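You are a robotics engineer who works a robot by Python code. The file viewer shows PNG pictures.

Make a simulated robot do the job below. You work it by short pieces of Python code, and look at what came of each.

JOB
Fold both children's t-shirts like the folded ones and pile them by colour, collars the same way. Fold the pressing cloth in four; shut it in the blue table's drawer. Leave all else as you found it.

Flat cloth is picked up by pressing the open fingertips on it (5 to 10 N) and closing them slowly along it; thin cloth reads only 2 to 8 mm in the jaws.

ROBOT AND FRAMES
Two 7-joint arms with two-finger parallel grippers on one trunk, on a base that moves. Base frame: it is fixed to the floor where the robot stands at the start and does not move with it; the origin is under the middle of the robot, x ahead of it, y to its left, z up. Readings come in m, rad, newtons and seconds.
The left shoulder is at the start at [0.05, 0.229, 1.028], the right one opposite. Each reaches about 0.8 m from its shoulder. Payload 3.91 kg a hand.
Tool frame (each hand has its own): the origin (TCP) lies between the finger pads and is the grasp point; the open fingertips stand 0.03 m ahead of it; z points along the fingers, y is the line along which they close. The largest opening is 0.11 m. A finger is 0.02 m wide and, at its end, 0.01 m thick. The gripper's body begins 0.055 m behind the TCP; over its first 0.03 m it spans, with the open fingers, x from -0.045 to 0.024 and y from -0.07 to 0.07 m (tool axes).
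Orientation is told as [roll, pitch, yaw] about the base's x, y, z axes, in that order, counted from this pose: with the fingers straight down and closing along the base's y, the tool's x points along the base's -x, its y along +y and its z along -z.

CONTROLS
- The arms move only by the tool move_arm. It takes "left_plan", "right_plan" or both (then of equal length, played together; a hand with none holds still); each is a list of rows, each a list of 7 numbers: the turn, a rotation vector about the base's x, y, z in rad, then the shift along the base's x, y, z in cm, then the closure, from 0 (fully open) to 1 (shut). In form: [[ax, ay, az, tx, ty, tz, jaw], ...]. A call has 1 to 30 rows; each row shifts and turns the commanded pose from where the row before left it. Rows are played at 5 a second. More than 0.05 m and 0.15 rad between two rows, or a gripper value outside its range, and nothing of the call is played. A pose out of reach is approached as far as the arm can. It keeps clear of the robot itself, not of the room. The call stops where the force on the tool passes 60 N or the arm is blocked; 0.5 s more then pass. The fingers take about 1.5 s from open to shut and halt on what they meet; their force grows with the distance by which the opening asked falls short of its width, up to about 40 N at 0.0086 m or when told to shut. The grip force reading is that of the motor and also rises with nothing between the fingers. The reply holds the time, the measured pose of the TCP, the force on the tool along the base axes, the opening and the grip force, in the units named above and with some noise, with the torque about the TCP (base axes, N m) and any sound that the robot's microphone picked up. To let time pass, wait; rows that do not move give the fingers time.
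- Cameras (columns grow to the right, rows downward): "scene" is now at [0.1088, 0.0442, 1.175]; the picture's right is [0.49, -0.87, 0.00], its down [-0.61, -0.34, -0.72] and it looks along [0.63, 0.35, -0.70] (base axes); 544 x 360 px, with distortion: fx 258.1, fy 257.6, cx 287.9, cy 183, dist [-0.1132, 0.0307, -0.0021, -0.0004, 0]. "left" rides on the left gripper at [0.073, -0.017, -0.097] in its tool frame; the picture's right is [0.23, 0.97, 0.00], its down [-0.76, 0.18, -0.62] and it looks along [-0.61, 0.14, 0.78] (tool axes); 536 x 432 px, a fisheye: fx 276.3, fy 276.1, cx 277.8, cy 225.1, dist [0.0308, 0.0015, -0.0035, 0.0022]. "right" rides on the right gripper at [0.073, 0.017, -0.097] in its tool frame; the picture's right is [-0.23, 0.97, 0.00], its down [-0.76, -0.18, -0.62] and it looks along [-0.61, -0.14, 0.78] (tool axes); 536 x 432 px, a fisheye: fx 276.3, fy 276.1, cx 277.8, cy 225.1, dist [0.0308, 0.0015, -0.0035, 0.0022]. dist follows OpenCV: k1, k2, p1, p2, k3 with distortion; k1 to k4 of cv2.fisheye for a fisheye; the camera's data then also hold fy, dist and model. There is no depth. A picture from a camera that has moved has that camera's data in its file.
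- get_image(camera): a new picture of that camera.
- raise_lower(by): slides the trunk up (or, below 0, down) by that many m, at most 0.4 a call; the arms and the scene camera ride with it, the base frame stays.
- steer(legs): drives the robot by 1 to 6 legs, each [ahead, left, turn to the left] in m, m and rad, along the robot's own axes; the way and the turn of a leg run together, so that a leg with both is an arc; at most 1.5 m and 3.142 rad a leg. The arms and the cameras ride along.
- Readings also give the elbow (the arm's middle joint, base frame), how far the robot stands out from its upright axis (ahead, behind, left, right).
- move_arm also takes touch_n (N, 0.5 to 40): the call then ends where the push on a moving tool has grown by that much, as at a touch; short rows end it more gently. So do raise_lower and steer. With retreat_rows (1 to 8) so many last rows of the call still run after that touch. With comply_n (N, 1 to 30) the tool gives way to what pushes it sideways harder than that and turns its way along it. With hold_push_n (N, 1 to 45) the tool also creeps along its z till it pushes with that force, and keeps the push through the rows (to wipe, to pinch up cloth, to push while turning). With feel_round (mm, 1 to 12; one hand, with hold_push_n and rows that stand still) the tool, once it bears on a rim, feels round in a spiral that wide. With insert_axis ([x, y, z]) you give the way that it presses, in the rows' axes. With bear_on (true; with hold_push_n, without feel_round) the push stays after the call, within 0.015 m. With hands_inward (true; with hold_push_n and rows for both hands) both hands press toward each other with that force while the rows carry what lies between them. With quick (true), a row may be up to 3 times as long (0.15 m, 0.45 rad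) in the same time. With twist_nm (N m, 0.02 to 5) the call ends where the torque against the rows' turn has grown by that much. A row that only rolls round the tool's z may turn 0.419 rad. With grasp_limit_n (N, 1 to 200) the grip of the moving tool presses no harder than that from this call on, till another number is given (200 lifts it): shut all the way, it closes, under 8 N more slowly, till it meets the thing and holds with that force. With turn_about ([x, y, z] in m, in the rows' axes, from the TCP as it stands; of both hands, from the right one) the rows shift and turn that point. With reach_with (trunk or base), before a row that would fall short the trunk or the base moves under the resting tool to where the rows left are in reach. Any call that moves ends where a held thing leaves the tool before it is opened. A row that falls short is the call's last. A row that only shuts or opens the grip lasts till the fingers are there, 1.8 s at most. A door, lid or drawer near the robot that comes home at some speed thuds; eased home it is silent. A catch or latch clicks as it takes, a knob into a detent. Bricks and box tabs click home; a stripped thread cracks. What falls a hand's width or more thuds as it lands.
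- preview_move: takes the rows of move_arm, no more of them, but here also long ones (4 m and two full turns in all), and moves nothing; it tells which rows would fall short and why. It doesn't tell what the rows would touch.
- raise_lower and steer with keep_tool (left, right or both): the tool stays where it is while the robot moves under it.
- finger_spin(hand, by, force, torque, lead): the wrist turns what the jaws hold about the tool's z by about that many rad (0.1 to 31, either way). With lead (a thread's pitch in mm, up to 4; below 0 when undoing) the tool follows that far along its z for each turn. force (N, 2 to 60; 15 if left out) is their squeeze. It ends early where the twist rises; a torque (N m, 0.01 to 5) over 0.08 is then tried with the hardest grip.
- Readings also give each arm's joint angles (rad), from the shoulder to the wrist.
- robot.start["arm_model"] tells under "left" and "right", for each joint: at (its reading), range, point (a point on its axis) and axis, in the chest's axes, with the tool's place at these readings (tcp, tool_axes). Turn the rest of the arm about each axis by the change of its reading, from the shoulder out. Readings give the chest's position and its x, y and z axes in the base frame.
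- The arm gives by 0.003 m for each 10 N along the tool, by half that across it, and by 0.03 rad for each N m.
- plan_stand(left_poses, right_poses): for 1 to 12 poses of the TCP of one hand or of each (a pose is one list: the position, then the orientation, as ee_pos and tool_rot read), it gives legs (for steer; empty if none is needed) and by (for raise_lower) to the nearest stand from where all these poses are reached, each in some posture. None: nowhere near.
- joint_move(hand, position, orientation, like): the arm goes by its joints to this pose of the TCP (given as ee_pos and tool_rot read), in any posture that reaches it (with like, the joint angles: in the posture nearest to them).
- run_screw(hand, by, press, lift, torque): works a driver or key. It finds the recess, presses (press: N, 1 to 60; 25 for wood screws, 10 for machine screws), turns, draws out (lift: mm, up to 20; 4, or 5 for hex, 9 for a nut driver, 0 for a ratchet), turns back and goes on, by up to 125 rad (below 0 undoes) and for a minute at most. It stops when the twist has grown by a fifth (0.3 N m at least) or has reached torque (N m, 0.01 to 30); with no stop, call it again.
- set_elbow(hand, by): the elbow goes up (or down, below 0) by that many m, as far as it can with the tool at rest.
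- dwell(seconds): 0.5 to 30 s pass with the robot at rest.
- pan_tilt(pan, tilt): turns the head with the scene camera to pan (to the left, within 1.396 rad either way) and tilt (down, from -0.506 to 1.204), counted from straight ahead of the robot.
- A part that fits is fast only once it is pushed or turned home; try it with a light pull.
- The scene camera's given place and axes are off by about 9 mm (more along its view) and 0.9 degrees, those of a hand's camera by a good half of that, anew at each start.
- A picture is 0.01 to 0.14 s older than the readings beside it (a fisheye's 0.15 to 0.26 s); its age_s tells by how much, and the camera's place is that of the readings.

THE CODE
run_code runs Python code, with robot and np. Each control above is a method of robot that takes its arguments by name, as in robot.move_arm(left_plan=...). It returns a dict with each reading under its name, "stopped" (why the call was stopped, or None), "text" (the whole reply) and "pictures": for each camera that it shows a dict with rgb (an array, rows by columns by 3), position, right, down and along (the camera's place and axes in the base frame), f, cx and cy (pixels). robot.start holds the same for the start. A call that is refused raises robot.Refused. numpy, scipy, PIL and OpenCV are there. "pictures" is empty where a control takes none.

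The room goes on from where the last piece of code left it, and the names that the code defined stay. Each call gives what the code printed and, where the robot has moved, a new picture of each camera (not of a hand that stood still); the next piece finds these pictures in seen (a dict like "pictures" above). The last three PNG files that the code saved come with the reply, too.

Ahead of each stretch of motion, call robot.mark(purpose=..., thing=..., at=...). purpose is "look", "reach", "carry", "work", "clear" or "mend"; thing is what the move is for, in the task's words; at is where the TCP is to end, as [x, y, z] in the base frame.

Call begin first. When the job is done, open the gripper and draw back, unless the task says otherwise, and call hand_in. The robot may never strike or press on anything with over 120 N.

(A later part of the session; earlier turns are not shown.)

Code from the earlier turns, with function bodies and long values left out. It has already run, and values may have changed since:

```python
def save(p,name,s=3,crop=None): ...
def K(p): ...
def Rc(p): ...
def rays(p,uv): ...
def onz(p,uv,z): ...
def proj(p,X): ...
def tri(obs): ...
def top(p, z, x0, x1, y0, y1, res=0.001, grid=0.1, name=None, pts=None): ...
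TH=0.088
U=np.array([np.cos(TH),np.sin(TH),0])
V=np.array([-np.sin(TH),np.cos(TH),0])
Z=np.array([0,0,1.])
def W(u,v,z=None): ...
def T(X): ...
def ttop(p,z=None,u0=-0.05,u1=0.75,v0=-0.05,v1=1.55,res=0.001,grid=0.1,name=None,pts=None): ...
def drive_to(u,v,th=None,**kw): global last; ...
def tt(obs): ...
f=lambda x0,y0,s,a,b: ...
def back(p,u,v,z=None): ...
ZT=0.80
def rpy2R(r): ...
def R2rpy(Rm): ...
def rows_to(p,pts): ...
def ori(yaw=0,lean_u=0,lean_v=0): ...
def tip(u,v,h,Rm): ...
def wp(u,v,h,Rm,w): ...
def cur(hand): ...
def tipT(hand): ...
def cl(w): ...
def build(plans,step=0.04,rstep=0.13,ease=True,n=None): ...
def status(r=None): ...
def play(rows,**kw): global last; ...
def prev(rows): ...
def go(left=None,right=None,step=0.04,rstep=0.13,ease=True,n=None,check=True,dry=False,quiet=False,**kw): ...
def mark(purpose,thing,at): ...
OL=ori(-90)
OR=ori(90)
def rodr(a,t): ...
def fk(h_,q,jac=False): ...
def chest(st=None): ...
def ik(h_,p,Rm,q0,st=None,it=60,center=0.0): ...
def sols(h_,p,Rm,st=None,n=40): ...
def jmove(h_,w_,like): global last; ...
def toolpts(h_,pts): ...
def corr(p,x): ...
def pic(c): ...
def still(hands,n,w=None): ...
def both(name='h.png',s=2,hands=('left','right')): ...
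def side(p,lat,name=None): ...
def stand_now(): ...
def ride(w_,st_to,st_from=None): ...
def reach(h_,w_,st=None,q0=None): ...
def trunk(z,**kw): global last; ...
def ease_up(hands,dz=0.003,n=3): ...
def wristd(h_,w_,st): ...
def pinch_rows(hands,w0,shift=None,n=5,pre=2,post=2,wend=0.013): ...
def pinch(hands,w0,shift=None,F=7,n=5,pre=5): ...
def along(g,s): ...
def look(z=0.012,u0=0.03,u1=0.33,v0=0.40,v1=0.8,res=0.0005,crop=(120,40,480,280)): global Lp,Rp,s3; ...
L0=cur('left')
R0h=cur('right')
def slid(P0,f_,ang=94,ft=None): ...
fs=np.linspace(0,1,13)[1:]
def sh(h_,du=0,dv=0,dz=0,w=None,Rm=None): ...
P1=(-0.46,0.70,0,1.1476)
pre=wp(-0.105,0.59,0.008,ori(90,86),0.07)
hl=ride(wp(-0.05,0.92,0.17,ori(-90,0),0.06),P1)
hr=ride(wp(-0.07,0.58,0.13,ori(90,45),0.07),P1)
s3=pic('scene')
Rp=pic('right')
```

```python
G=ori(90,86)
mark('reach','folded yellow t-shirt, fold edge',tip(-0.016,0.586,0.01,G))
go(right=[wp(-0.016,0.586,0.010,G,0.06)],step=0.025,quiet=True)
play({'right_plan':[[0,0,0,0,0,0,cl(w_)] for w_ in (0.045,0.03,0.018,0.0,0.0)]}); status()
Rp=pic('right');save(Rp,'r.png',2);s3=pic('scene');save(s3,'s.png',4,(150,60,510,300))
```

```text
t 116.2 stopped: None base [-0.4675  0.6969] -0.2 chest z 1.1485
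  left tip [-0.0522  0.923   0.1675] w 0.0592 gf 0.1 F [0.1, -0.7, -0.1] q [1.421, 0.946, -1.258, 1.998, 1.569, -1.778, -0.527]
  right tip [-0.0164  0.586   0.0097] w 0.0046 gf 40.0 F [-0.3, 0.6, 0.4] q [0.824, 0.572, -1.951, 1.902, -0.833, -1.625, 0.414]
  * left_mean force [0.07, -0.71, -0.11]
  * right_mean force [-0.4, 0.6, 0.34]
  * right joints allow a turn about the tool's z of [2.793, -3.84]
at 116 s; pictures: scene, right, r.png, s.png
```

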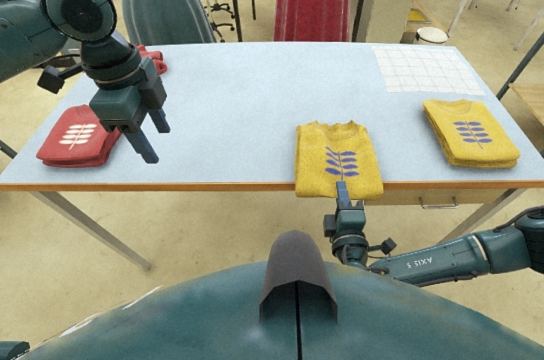

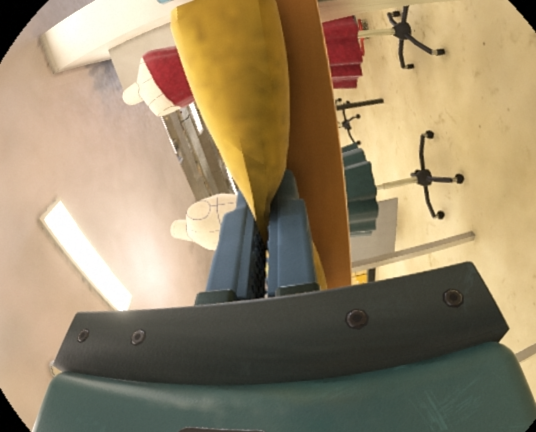

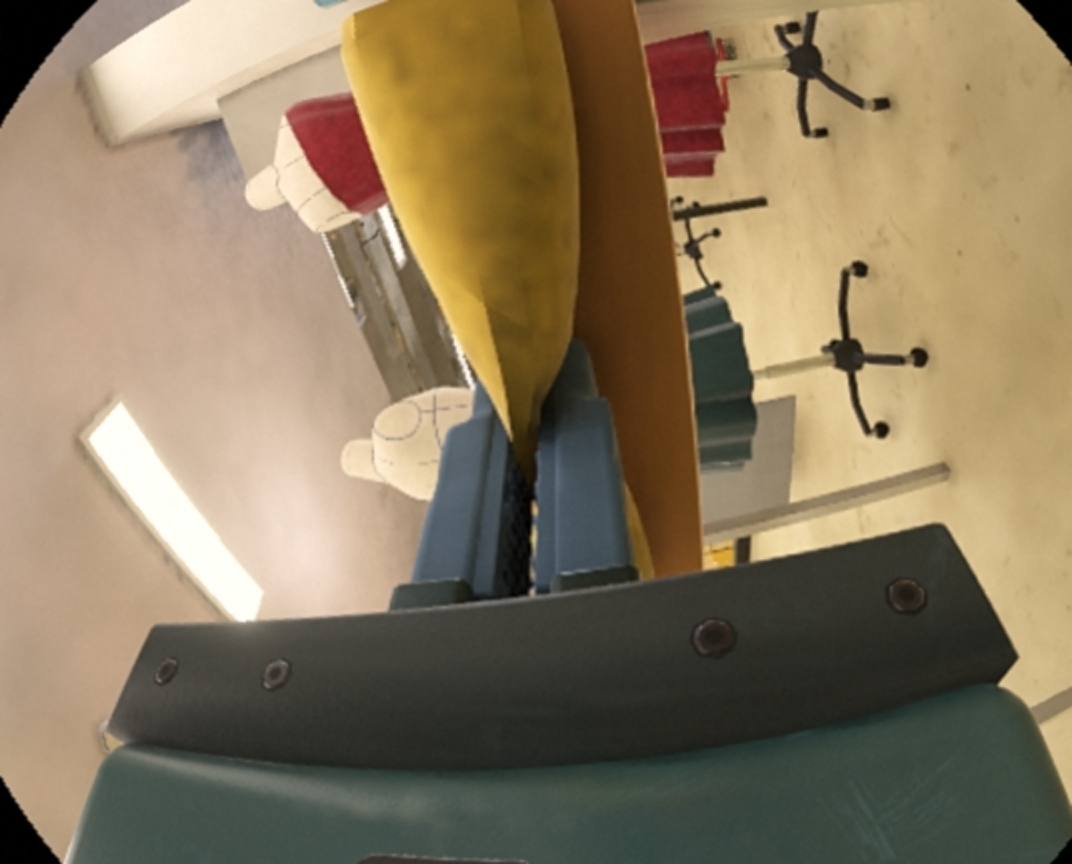

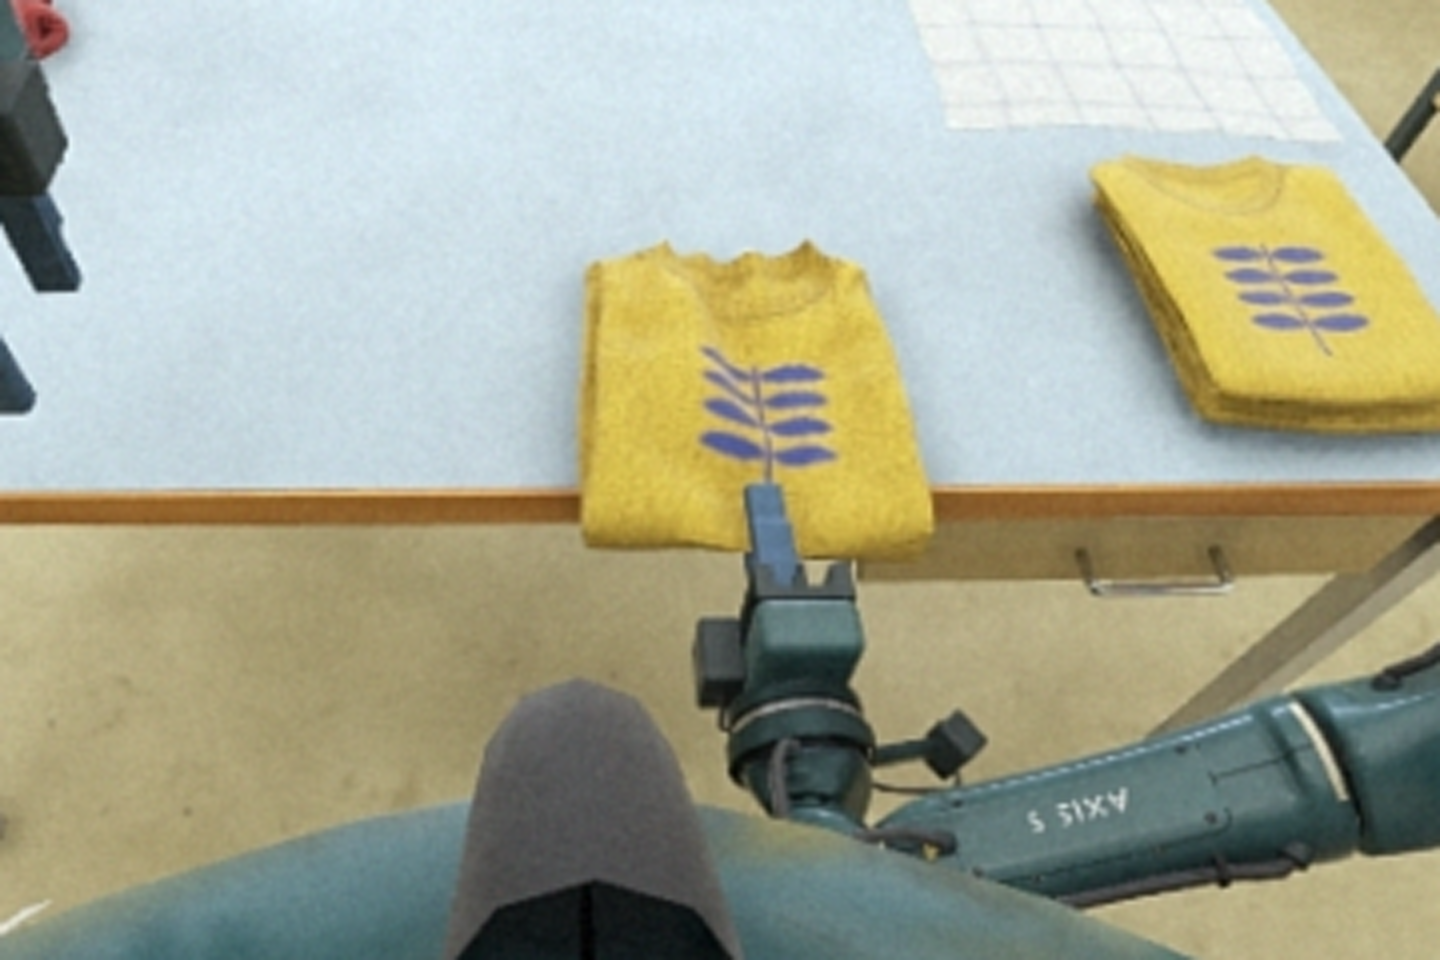

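```python
mark('carry','folded yellow t-shirt',tip(0.085,0.215,0.055,G))
go(right=[wp(-0.012,0.586,0.04,G,0),wp(0.03,0.58,0.13,ori(90,88),0),wp(0.09,0.57,0.215,ori(90,90),0)],step=0.025)
Rp=pic('right');save(Rp,'r.png',2);s3=pic('scene');save(s3,'s.png',4,(150,0,510,240))
```

```text
t 118.9 stopped: None base [-0.4675  0.6969] -0.2 chest z 1.1488
  left tip [-0.0521  0.9229  0.1675] w 0.0592 gf 0.1 F [0.1, -0.6, -0.2] q [1.421, 0.946, -1.258, 1.998, 1.569, -1.778, -0.527]
  right tip [0.0901 0.5699 0.2149] w 0.0046 gf 40.1 F [-0.4, 0.7, -0.3] q [1.227, 0.719, -1.677, 2.128, -0.419, -1.452, 0.141]
  * right joints allow a turn about the tool's z of [4.014, -3.84]
at 120 s; pictures: scene, right, r.png, s.png
```

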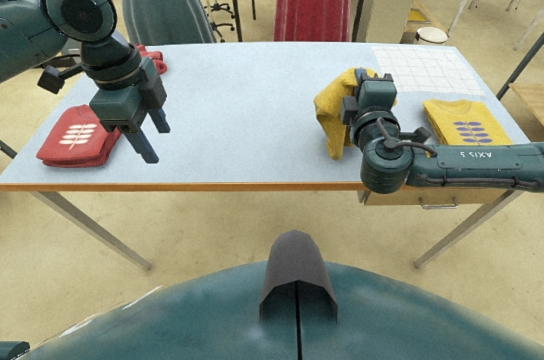

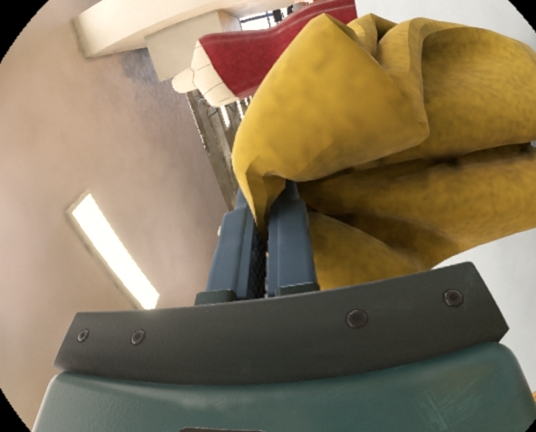

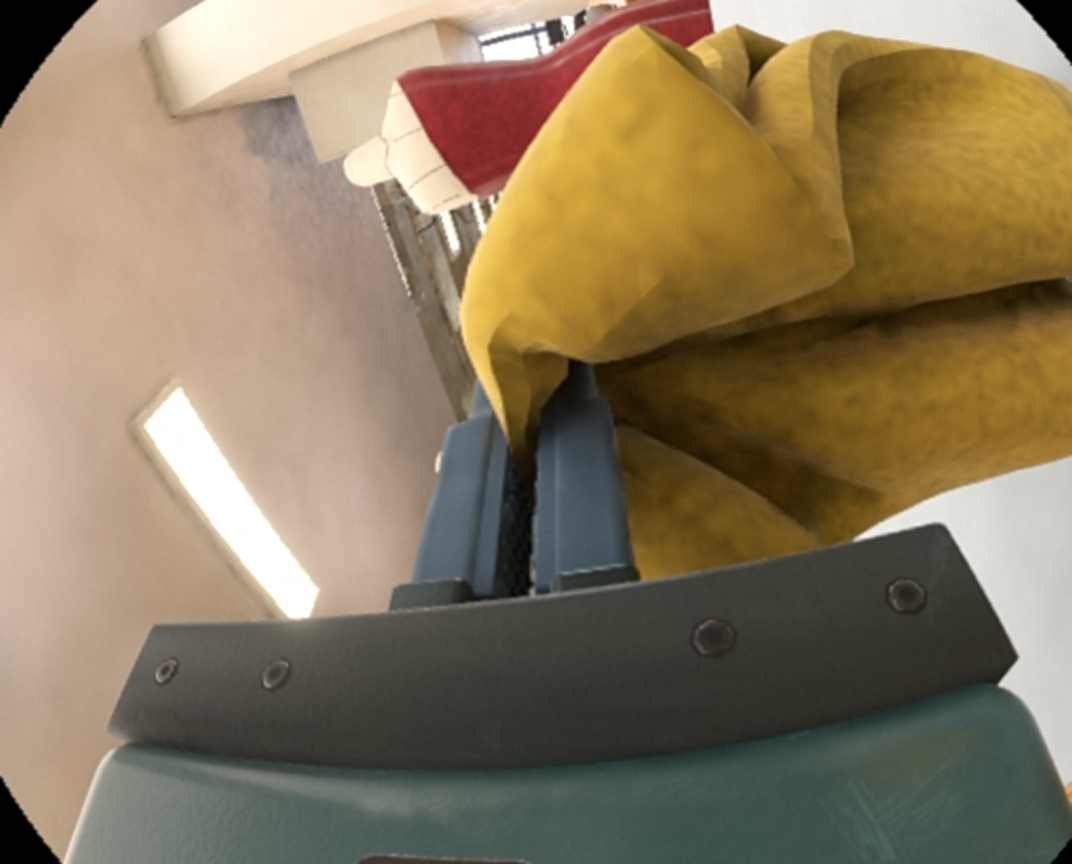

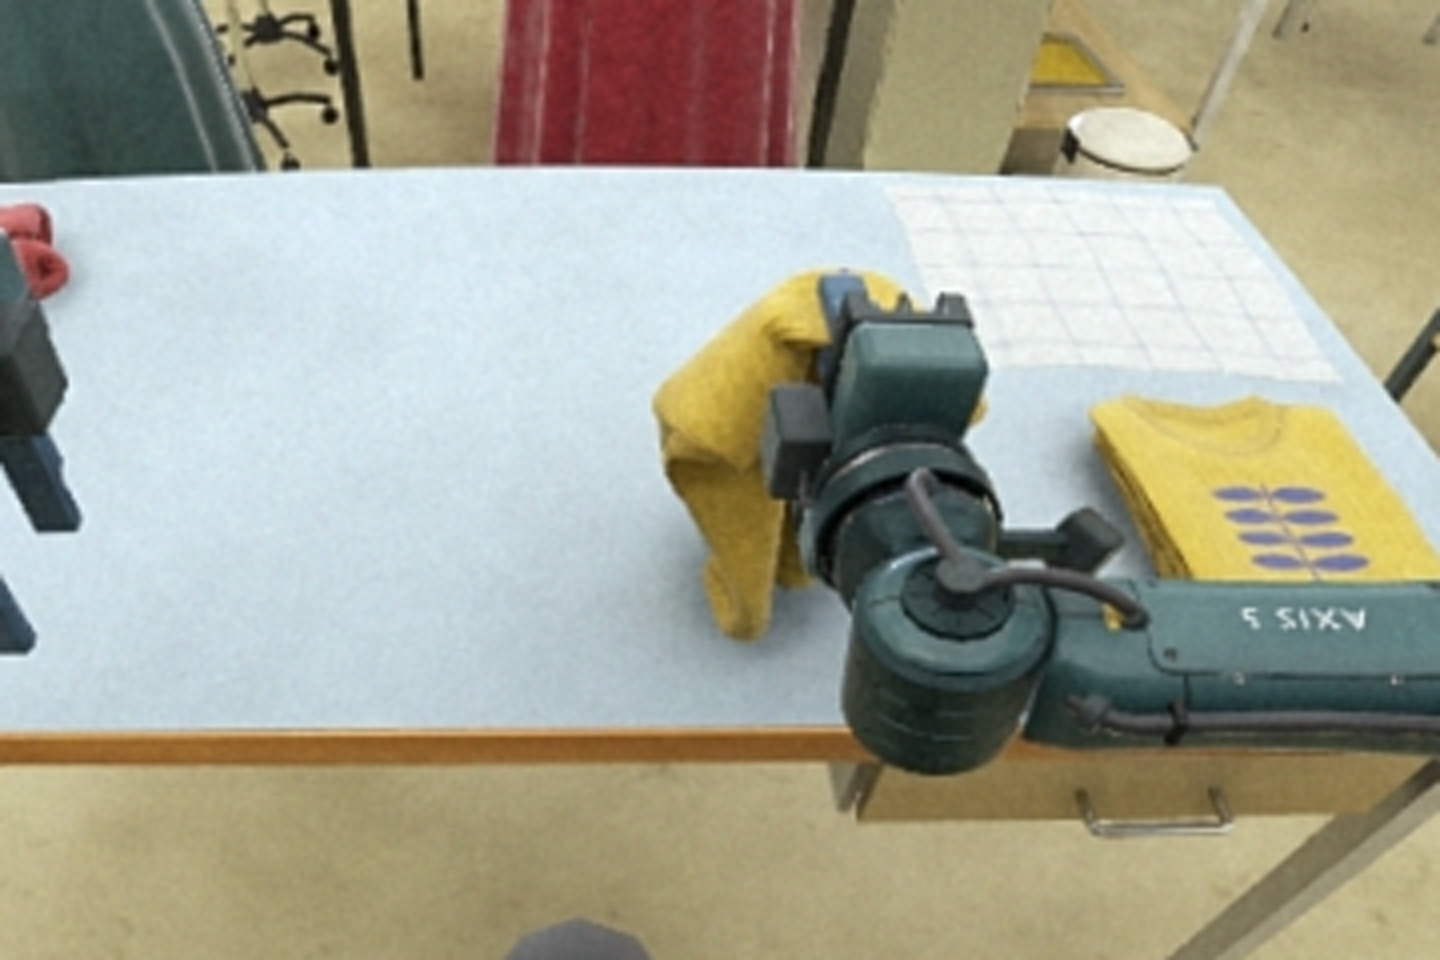

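```python
mark('mend','lay the folded yellow t-shirt back at the rim',tip(-0.016,0.60,0.01,G))
go(right=[wp(0.15,0.58,0.25,ori(90,80),0),wp(0.27,0.60,0.24,ori(90,70),0),wp(0.245,0.60,0.195,ori(90,70),0),wp(0.15,0.60,0.135,ori(90,75),0)],step=0.03)
Rp=pic('right');save(Rp,'r.png',2);s3=pic('scene');save(s3,'s.png',4,(150,0,510,240))
```

```text
t 123.7 stopped: None base [-0.4675  0.6969] -0.2 chest z 1.1485
  left tip [-0.0522  0.923   0.1674] w 0.0592 gf 0.0 F [0.2, -0.4, -0.2] q [1.421, 0.946, -1.258, 1.998, 1.569, -1.778, -0.527]
  right tip [0.1498 0.5999 0.1353] w 0.0046 gf 39.5 F [-0.1, 0.3, -0.2] q [1.208, 0.557, -1.637, 1.817, -0.143, -1.265, 0.098]
  * right joints allow a turn about the tool's z of [4.014, -3.84]
at 124 s; pictures: scene, right, r.png, s.png
```

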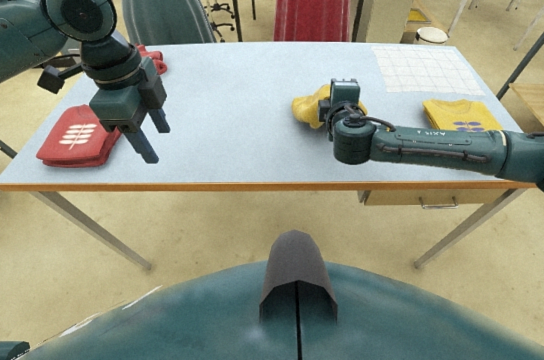

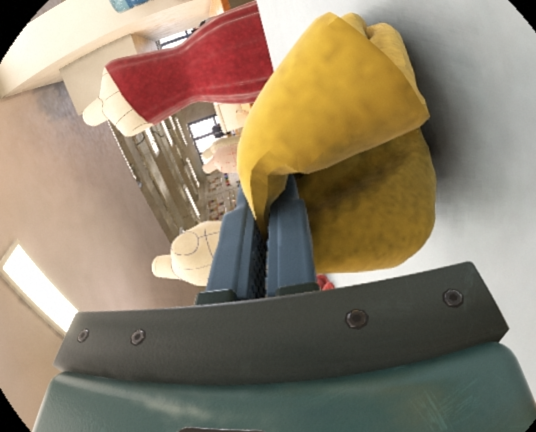

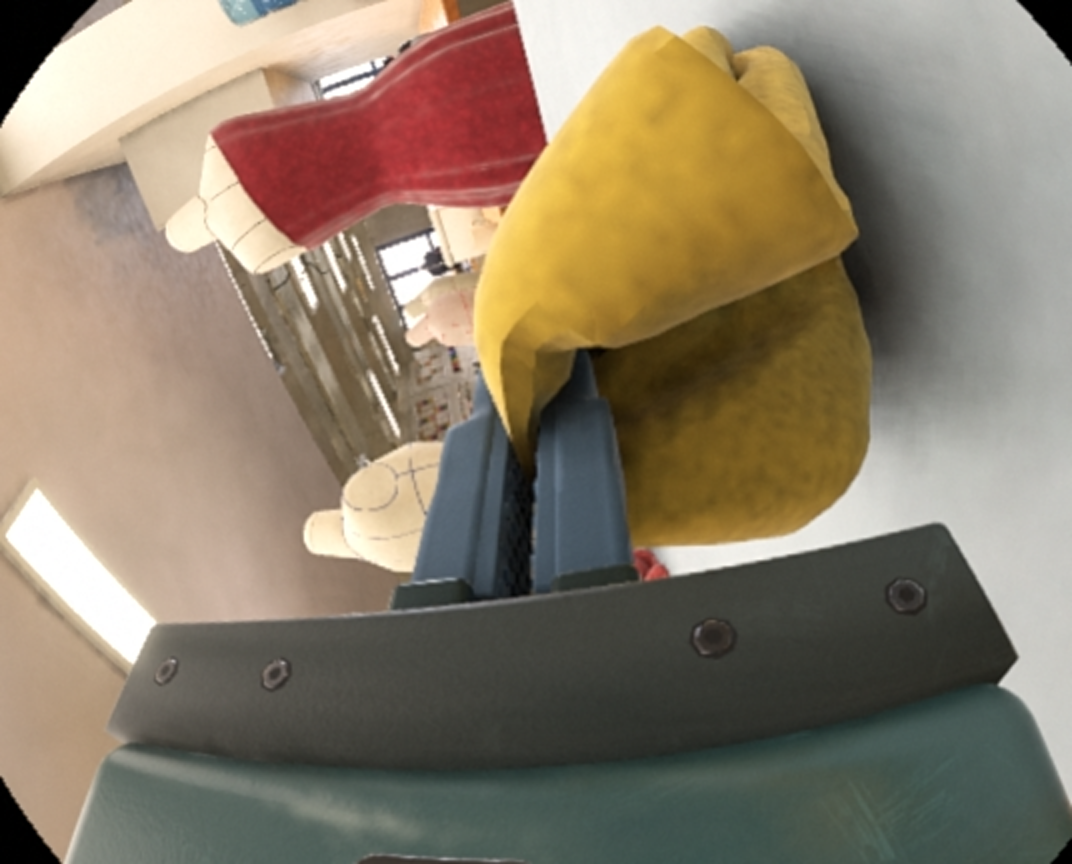

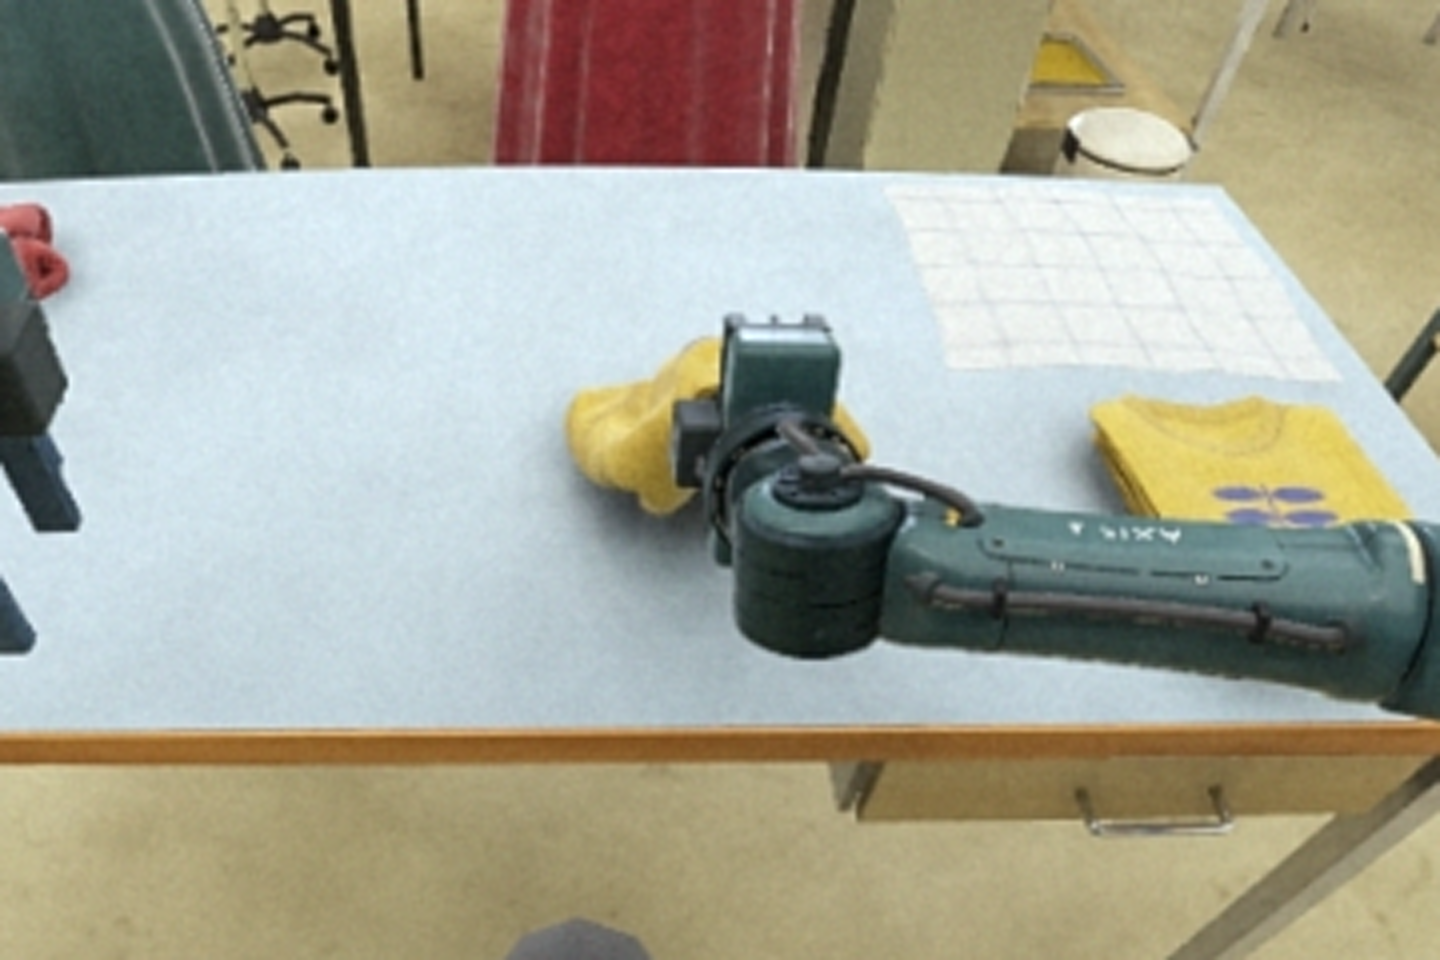

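```python
go(right=[wp(0.06,0.60,0.075,ori(90,78),0),wp(0.005,0.60,0.032,ori(90,82),0),wp(-0.02,0.60,0.011,G,0)],step=0.022)
Rp=pic('right');save(Rp,'r.png',2);s3=pic('scene');save(s3,'s.png',6,(230,70,470,230))
```

```text
t 126.7 stopped: None base [-0.4675  0.6969] -0.2 chest z 1.1494
  left tip [-0.0522  0.923   0.1675] w 0.0592 gf 0.1 F [0.3, -0.4, -0.3] q [1.419, 0.946, -1.26, 2.0, 1.569, -1.777, -0.527]
  right tip [-0.0204  0.5996  0.011 ] w 0.0044 gf 39.6 F [0.2, 0.5, 0.9] q [0.801, 0.531, -1.932, 1.888, -0.834, -1.651, 0.386]
  * right joints allow a turn about the tool's z of [2.793, -3.84]
at 127 s; pictures: scene, right, r.png, s.png
```

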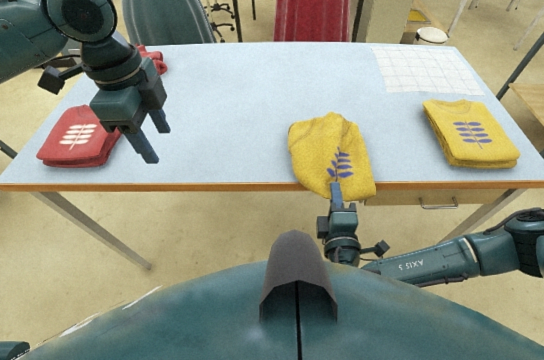

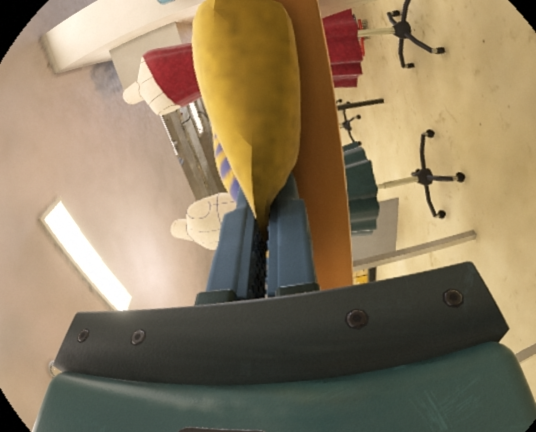

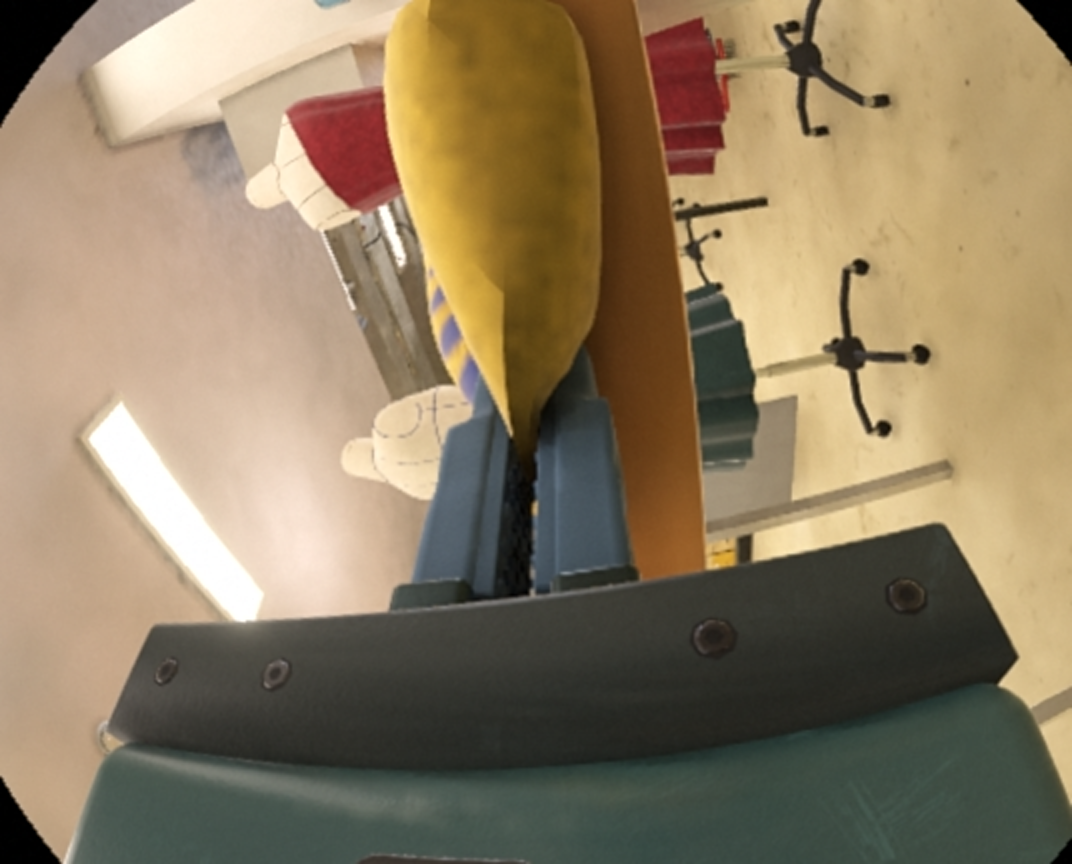

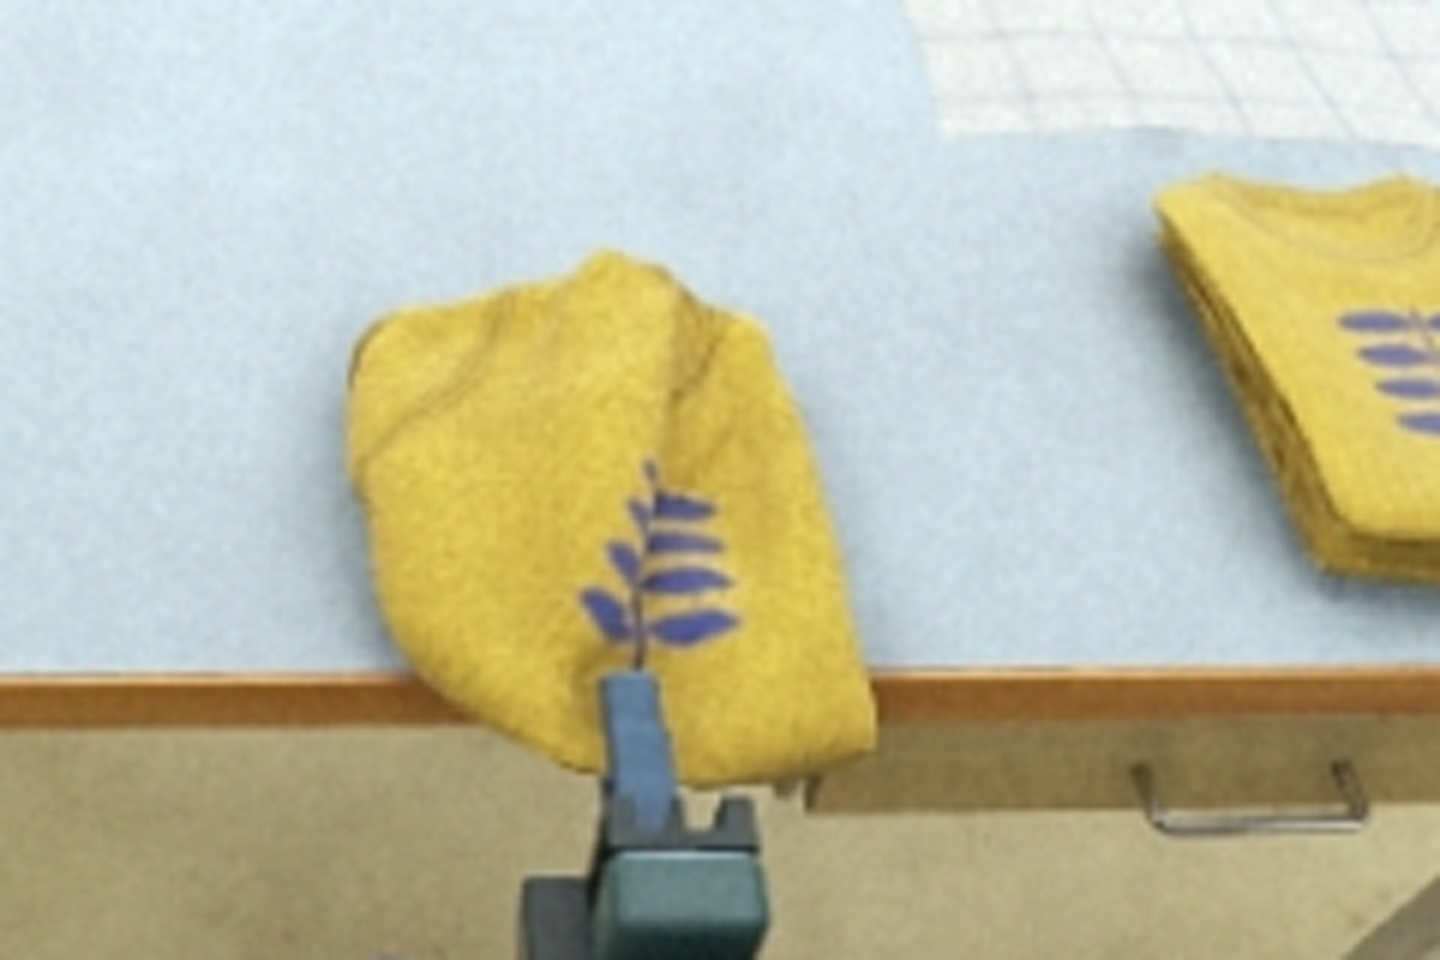

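```python
mark('mend','yellow t-shirt',tip(0.13,0.50,0.13,OR))
go(right=[wp(-0.022,0.60,0.011,G,0.06),wp(-0.09,0.60,0.02,ori(90,80),0.06),wp(-0.07,0.58,0.08,ori(90,55),0.06)],quiet=True)
P2=(-0.31,0.60,0,1.1476)
hl=ride(wp(0.13,0.70,0.12,OL,0.05),P2);hr=ride(wp(0.13,0.49,0.12,OR,0.05),P2)
go(left=[hl],right=[hr],quiet=True)
drive_to(P2[0],P2[1],TH); status()
look(0.02,-0.08,0.27,0.42,0.78,crop=(150,100,430,280))
```

```text
[0.1576077111654698, -0.09664394044429958, 0.002999999999999989] None [-0.3075  0.6051  0.    ] 0.088
t 133.8 stopped: None base [-0.3075  0.6051] 0.0 chest z 1.1481
  left tip [0.1299 0.7024 0.122 ] w 0.0502 gf 0.0 F [0.4, -0.3, -0.3] q [1.375, 0.545, -1.351, 1.81, 1.435, -1.724, -0.335]
  right tip [0.1299 0.4923 0.1213] w 0.0493 gf 0.1 F [0.0, -0.3, -0.3] q [1.288, 0.559, -1.243, 1.826, 1.375, -1.801, -0.358]
at 134 s; pictures: scene, right, left, s.png, t.png
```

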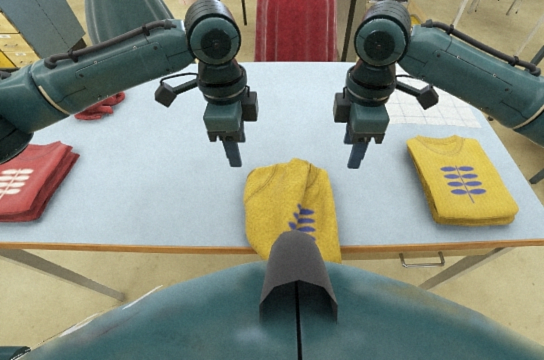

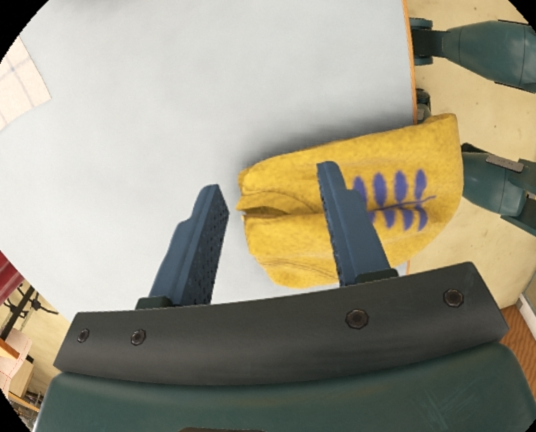

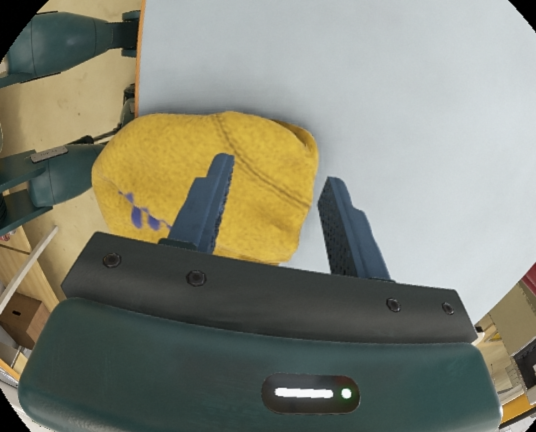

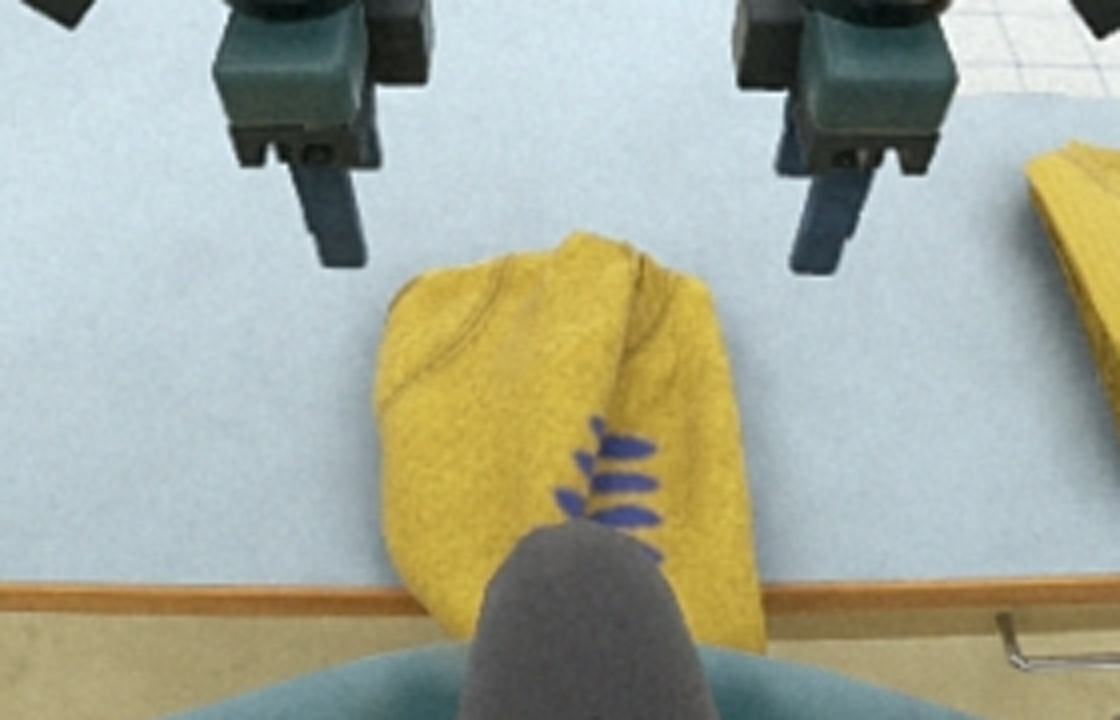

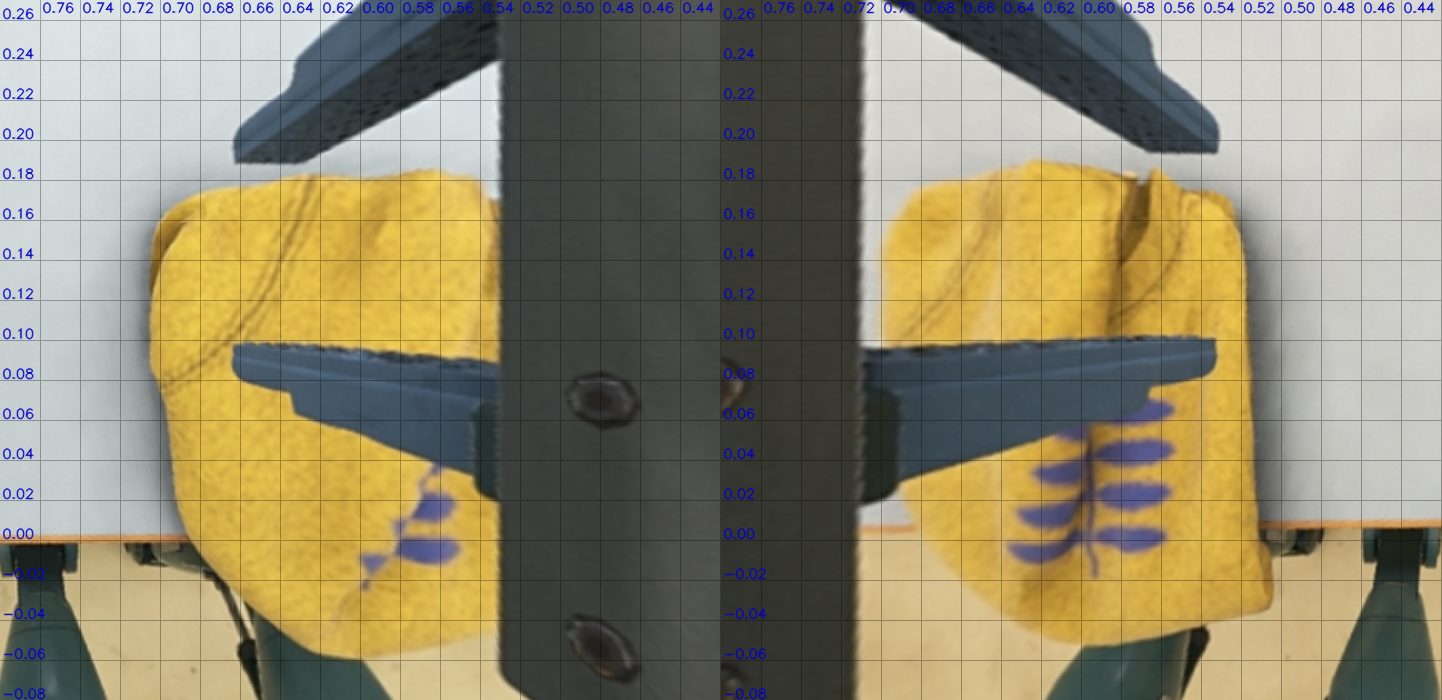

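```python
OP=0.03
gl=(0.154,0.657);gr=(0.149,0.536)
mark('mend','yellow t-shirt, shoulders',tip(*gl,0.01,OL))
go(left=[wp(gl[0],gl[1]+0.01,0.06,OL,OP),wp(*gl,0.022,OL,OP)],right=[wp(gr[0],gr[1]-0.01,0.06,OR,OP),wp(*gr,0.022,OR,OP)],quiet=True)
pinch(['left','right'],OP,None,F=5,pre=6)
both()
```

```text
t 144.0 stopped: None base [-0.307   0.6047] 0.0 chest z 1.1482
  left tip [0.1538 0.6562 0.0057] w 0.0028 gf 39.8 F [0.3, -0.3, 3.7] q [1.204, 0.368, -1.468, 1.552, 1.229, -1.532, -0.396]
  right tip [0.1477 0.5364 0.0094] w 0.005 gf 5.3 F [-0.2, -0.8, 5.7] q [1.131, 0.405, -1.368, 1.604, 1.171, -1.607, -0.422]
  * left_mean force [-0.07, -0.4, 3.85]
  * right_mean force [-0.21, -0.76, 4.0]
  * left joints allow a turn about the tool's z of [2.618, -3.84]
  * right joints allow a turn about the tool's z of [3.665, -2.618]
at 144 s; pictures: scene, right, left, h.png
```

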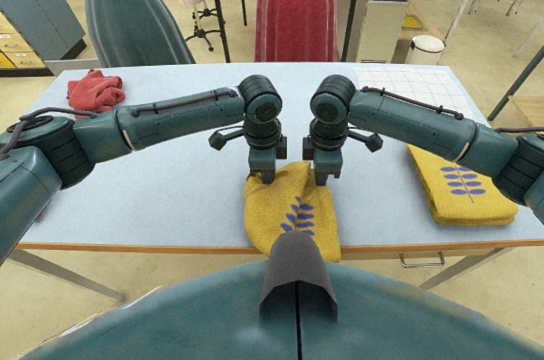

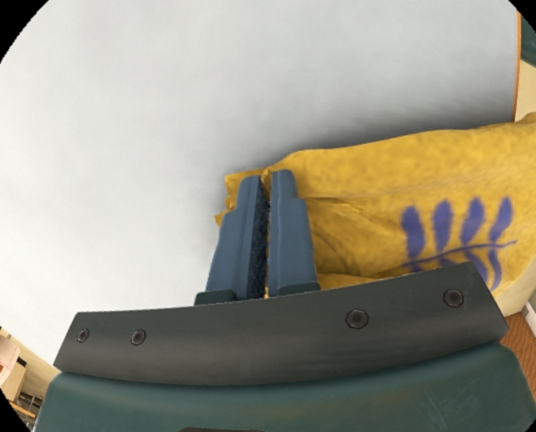

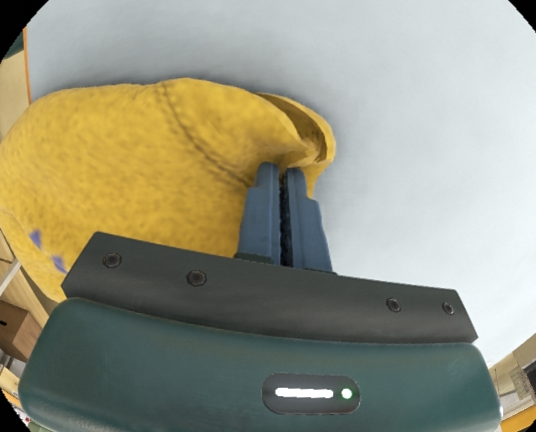

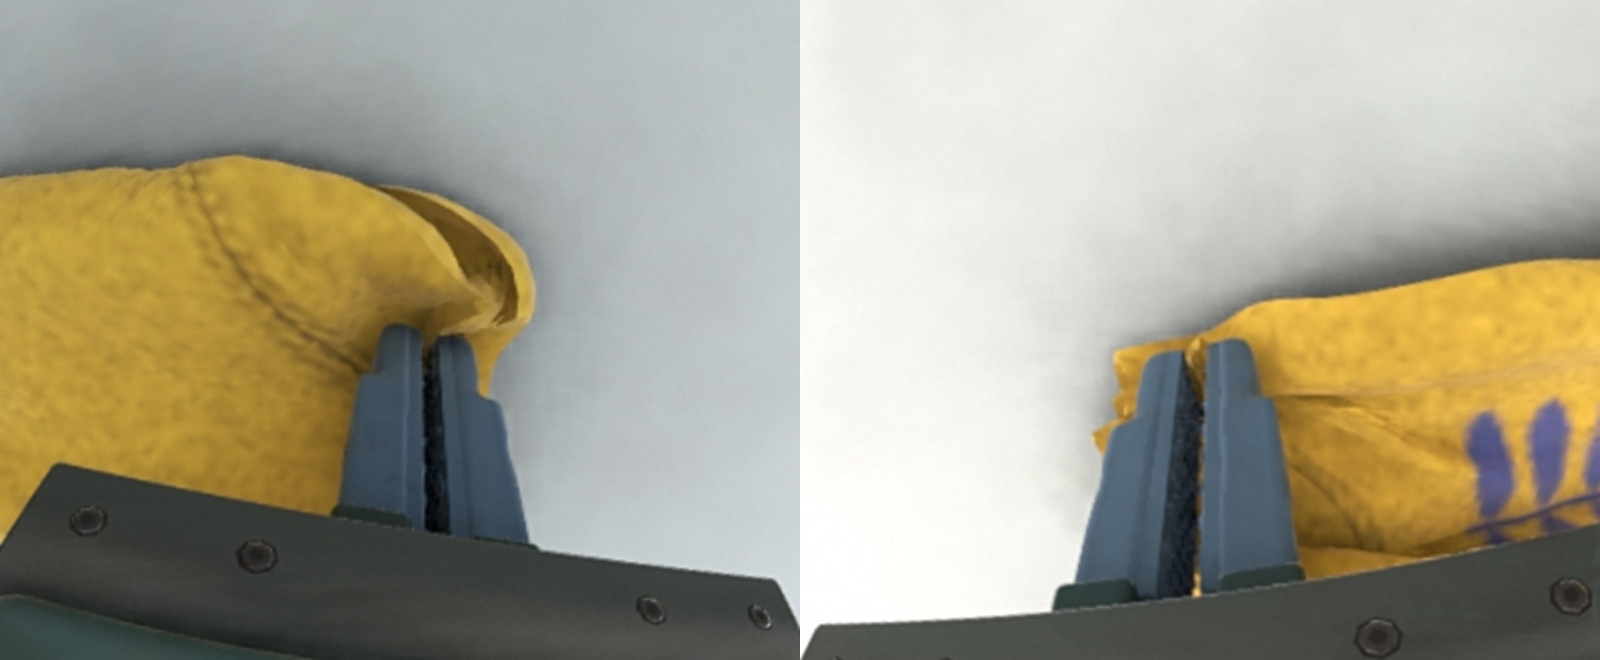

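```python
mark('mend','lift the yellow t-shirt by the shoulders',tip(0.30,0.72,0.52,ori(-90,65)))
Lw=[wp(0.156,0.66,0.03,OL,0),wp(0.18,0.69,0.14,ori(-90,12),0),wp(0.24,0.715,0.29,ori(-90,42),0),wp(0.28,0.72,0.42,ori(-90,68),0)]
Rw=[wp(0.15,0.534,0.03,OR,0),wp(0.18,0.515,0.14,ori(90,12),0),wp(0.24,0.50,0.29,ori(90,42),0),wp(0.28,0.495,0.42,ori(90,68),0)]
go(left=Lw,right=Rw,step=0.03)
trunk(1.25); status()
save(pic('scene'),'s.png',3);both()
```

```text
t 148.1 stopped: None base [-0.307   0.6047] 0.0 chest z 1.1477
  left tip [0.2807 0.72   0.4173] w 0.0028 gf 40.3 F [0.0, -0.8, -1.4] q [1.74, 0.609, -1.264, 1.918, 0.707, -1.522, -0.372]
  right tip [0.2801 0.4952 0.4163] w 0.0019 gf 39.8 F [-0.5, 0.7, -0.1] q [1.663, 0.562, -1.173, 1.913, 0.653, -1.574, -0.415]
  * left joints allow a turn about the tool's z of [3.316, -4.538]
  * right joints allow a turn about the tool's z of [4.538, -3.316]
t 150.2 stopped: None base [-0.307   0.6047] 0.0 chest z 1.2513
  left tip [0.281  0.7204 0.5187] w 0.0028 gf 40.2 F [0.0, -0.6, -1.4] q [1.74, 0.611, -1.271, 1.923, 0.705, -1.518, -0.365]
  right tip [0.2807 0.495  0.5181] w 0.0019 gf 40.4 F [-0.5, 0.5, -0.3] q [1.67, 0.567, -1.189, 1.915, 0.654, -1.566, -0.405]
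at 152 s; pictures: scene, right, left, s.png, h.png
```

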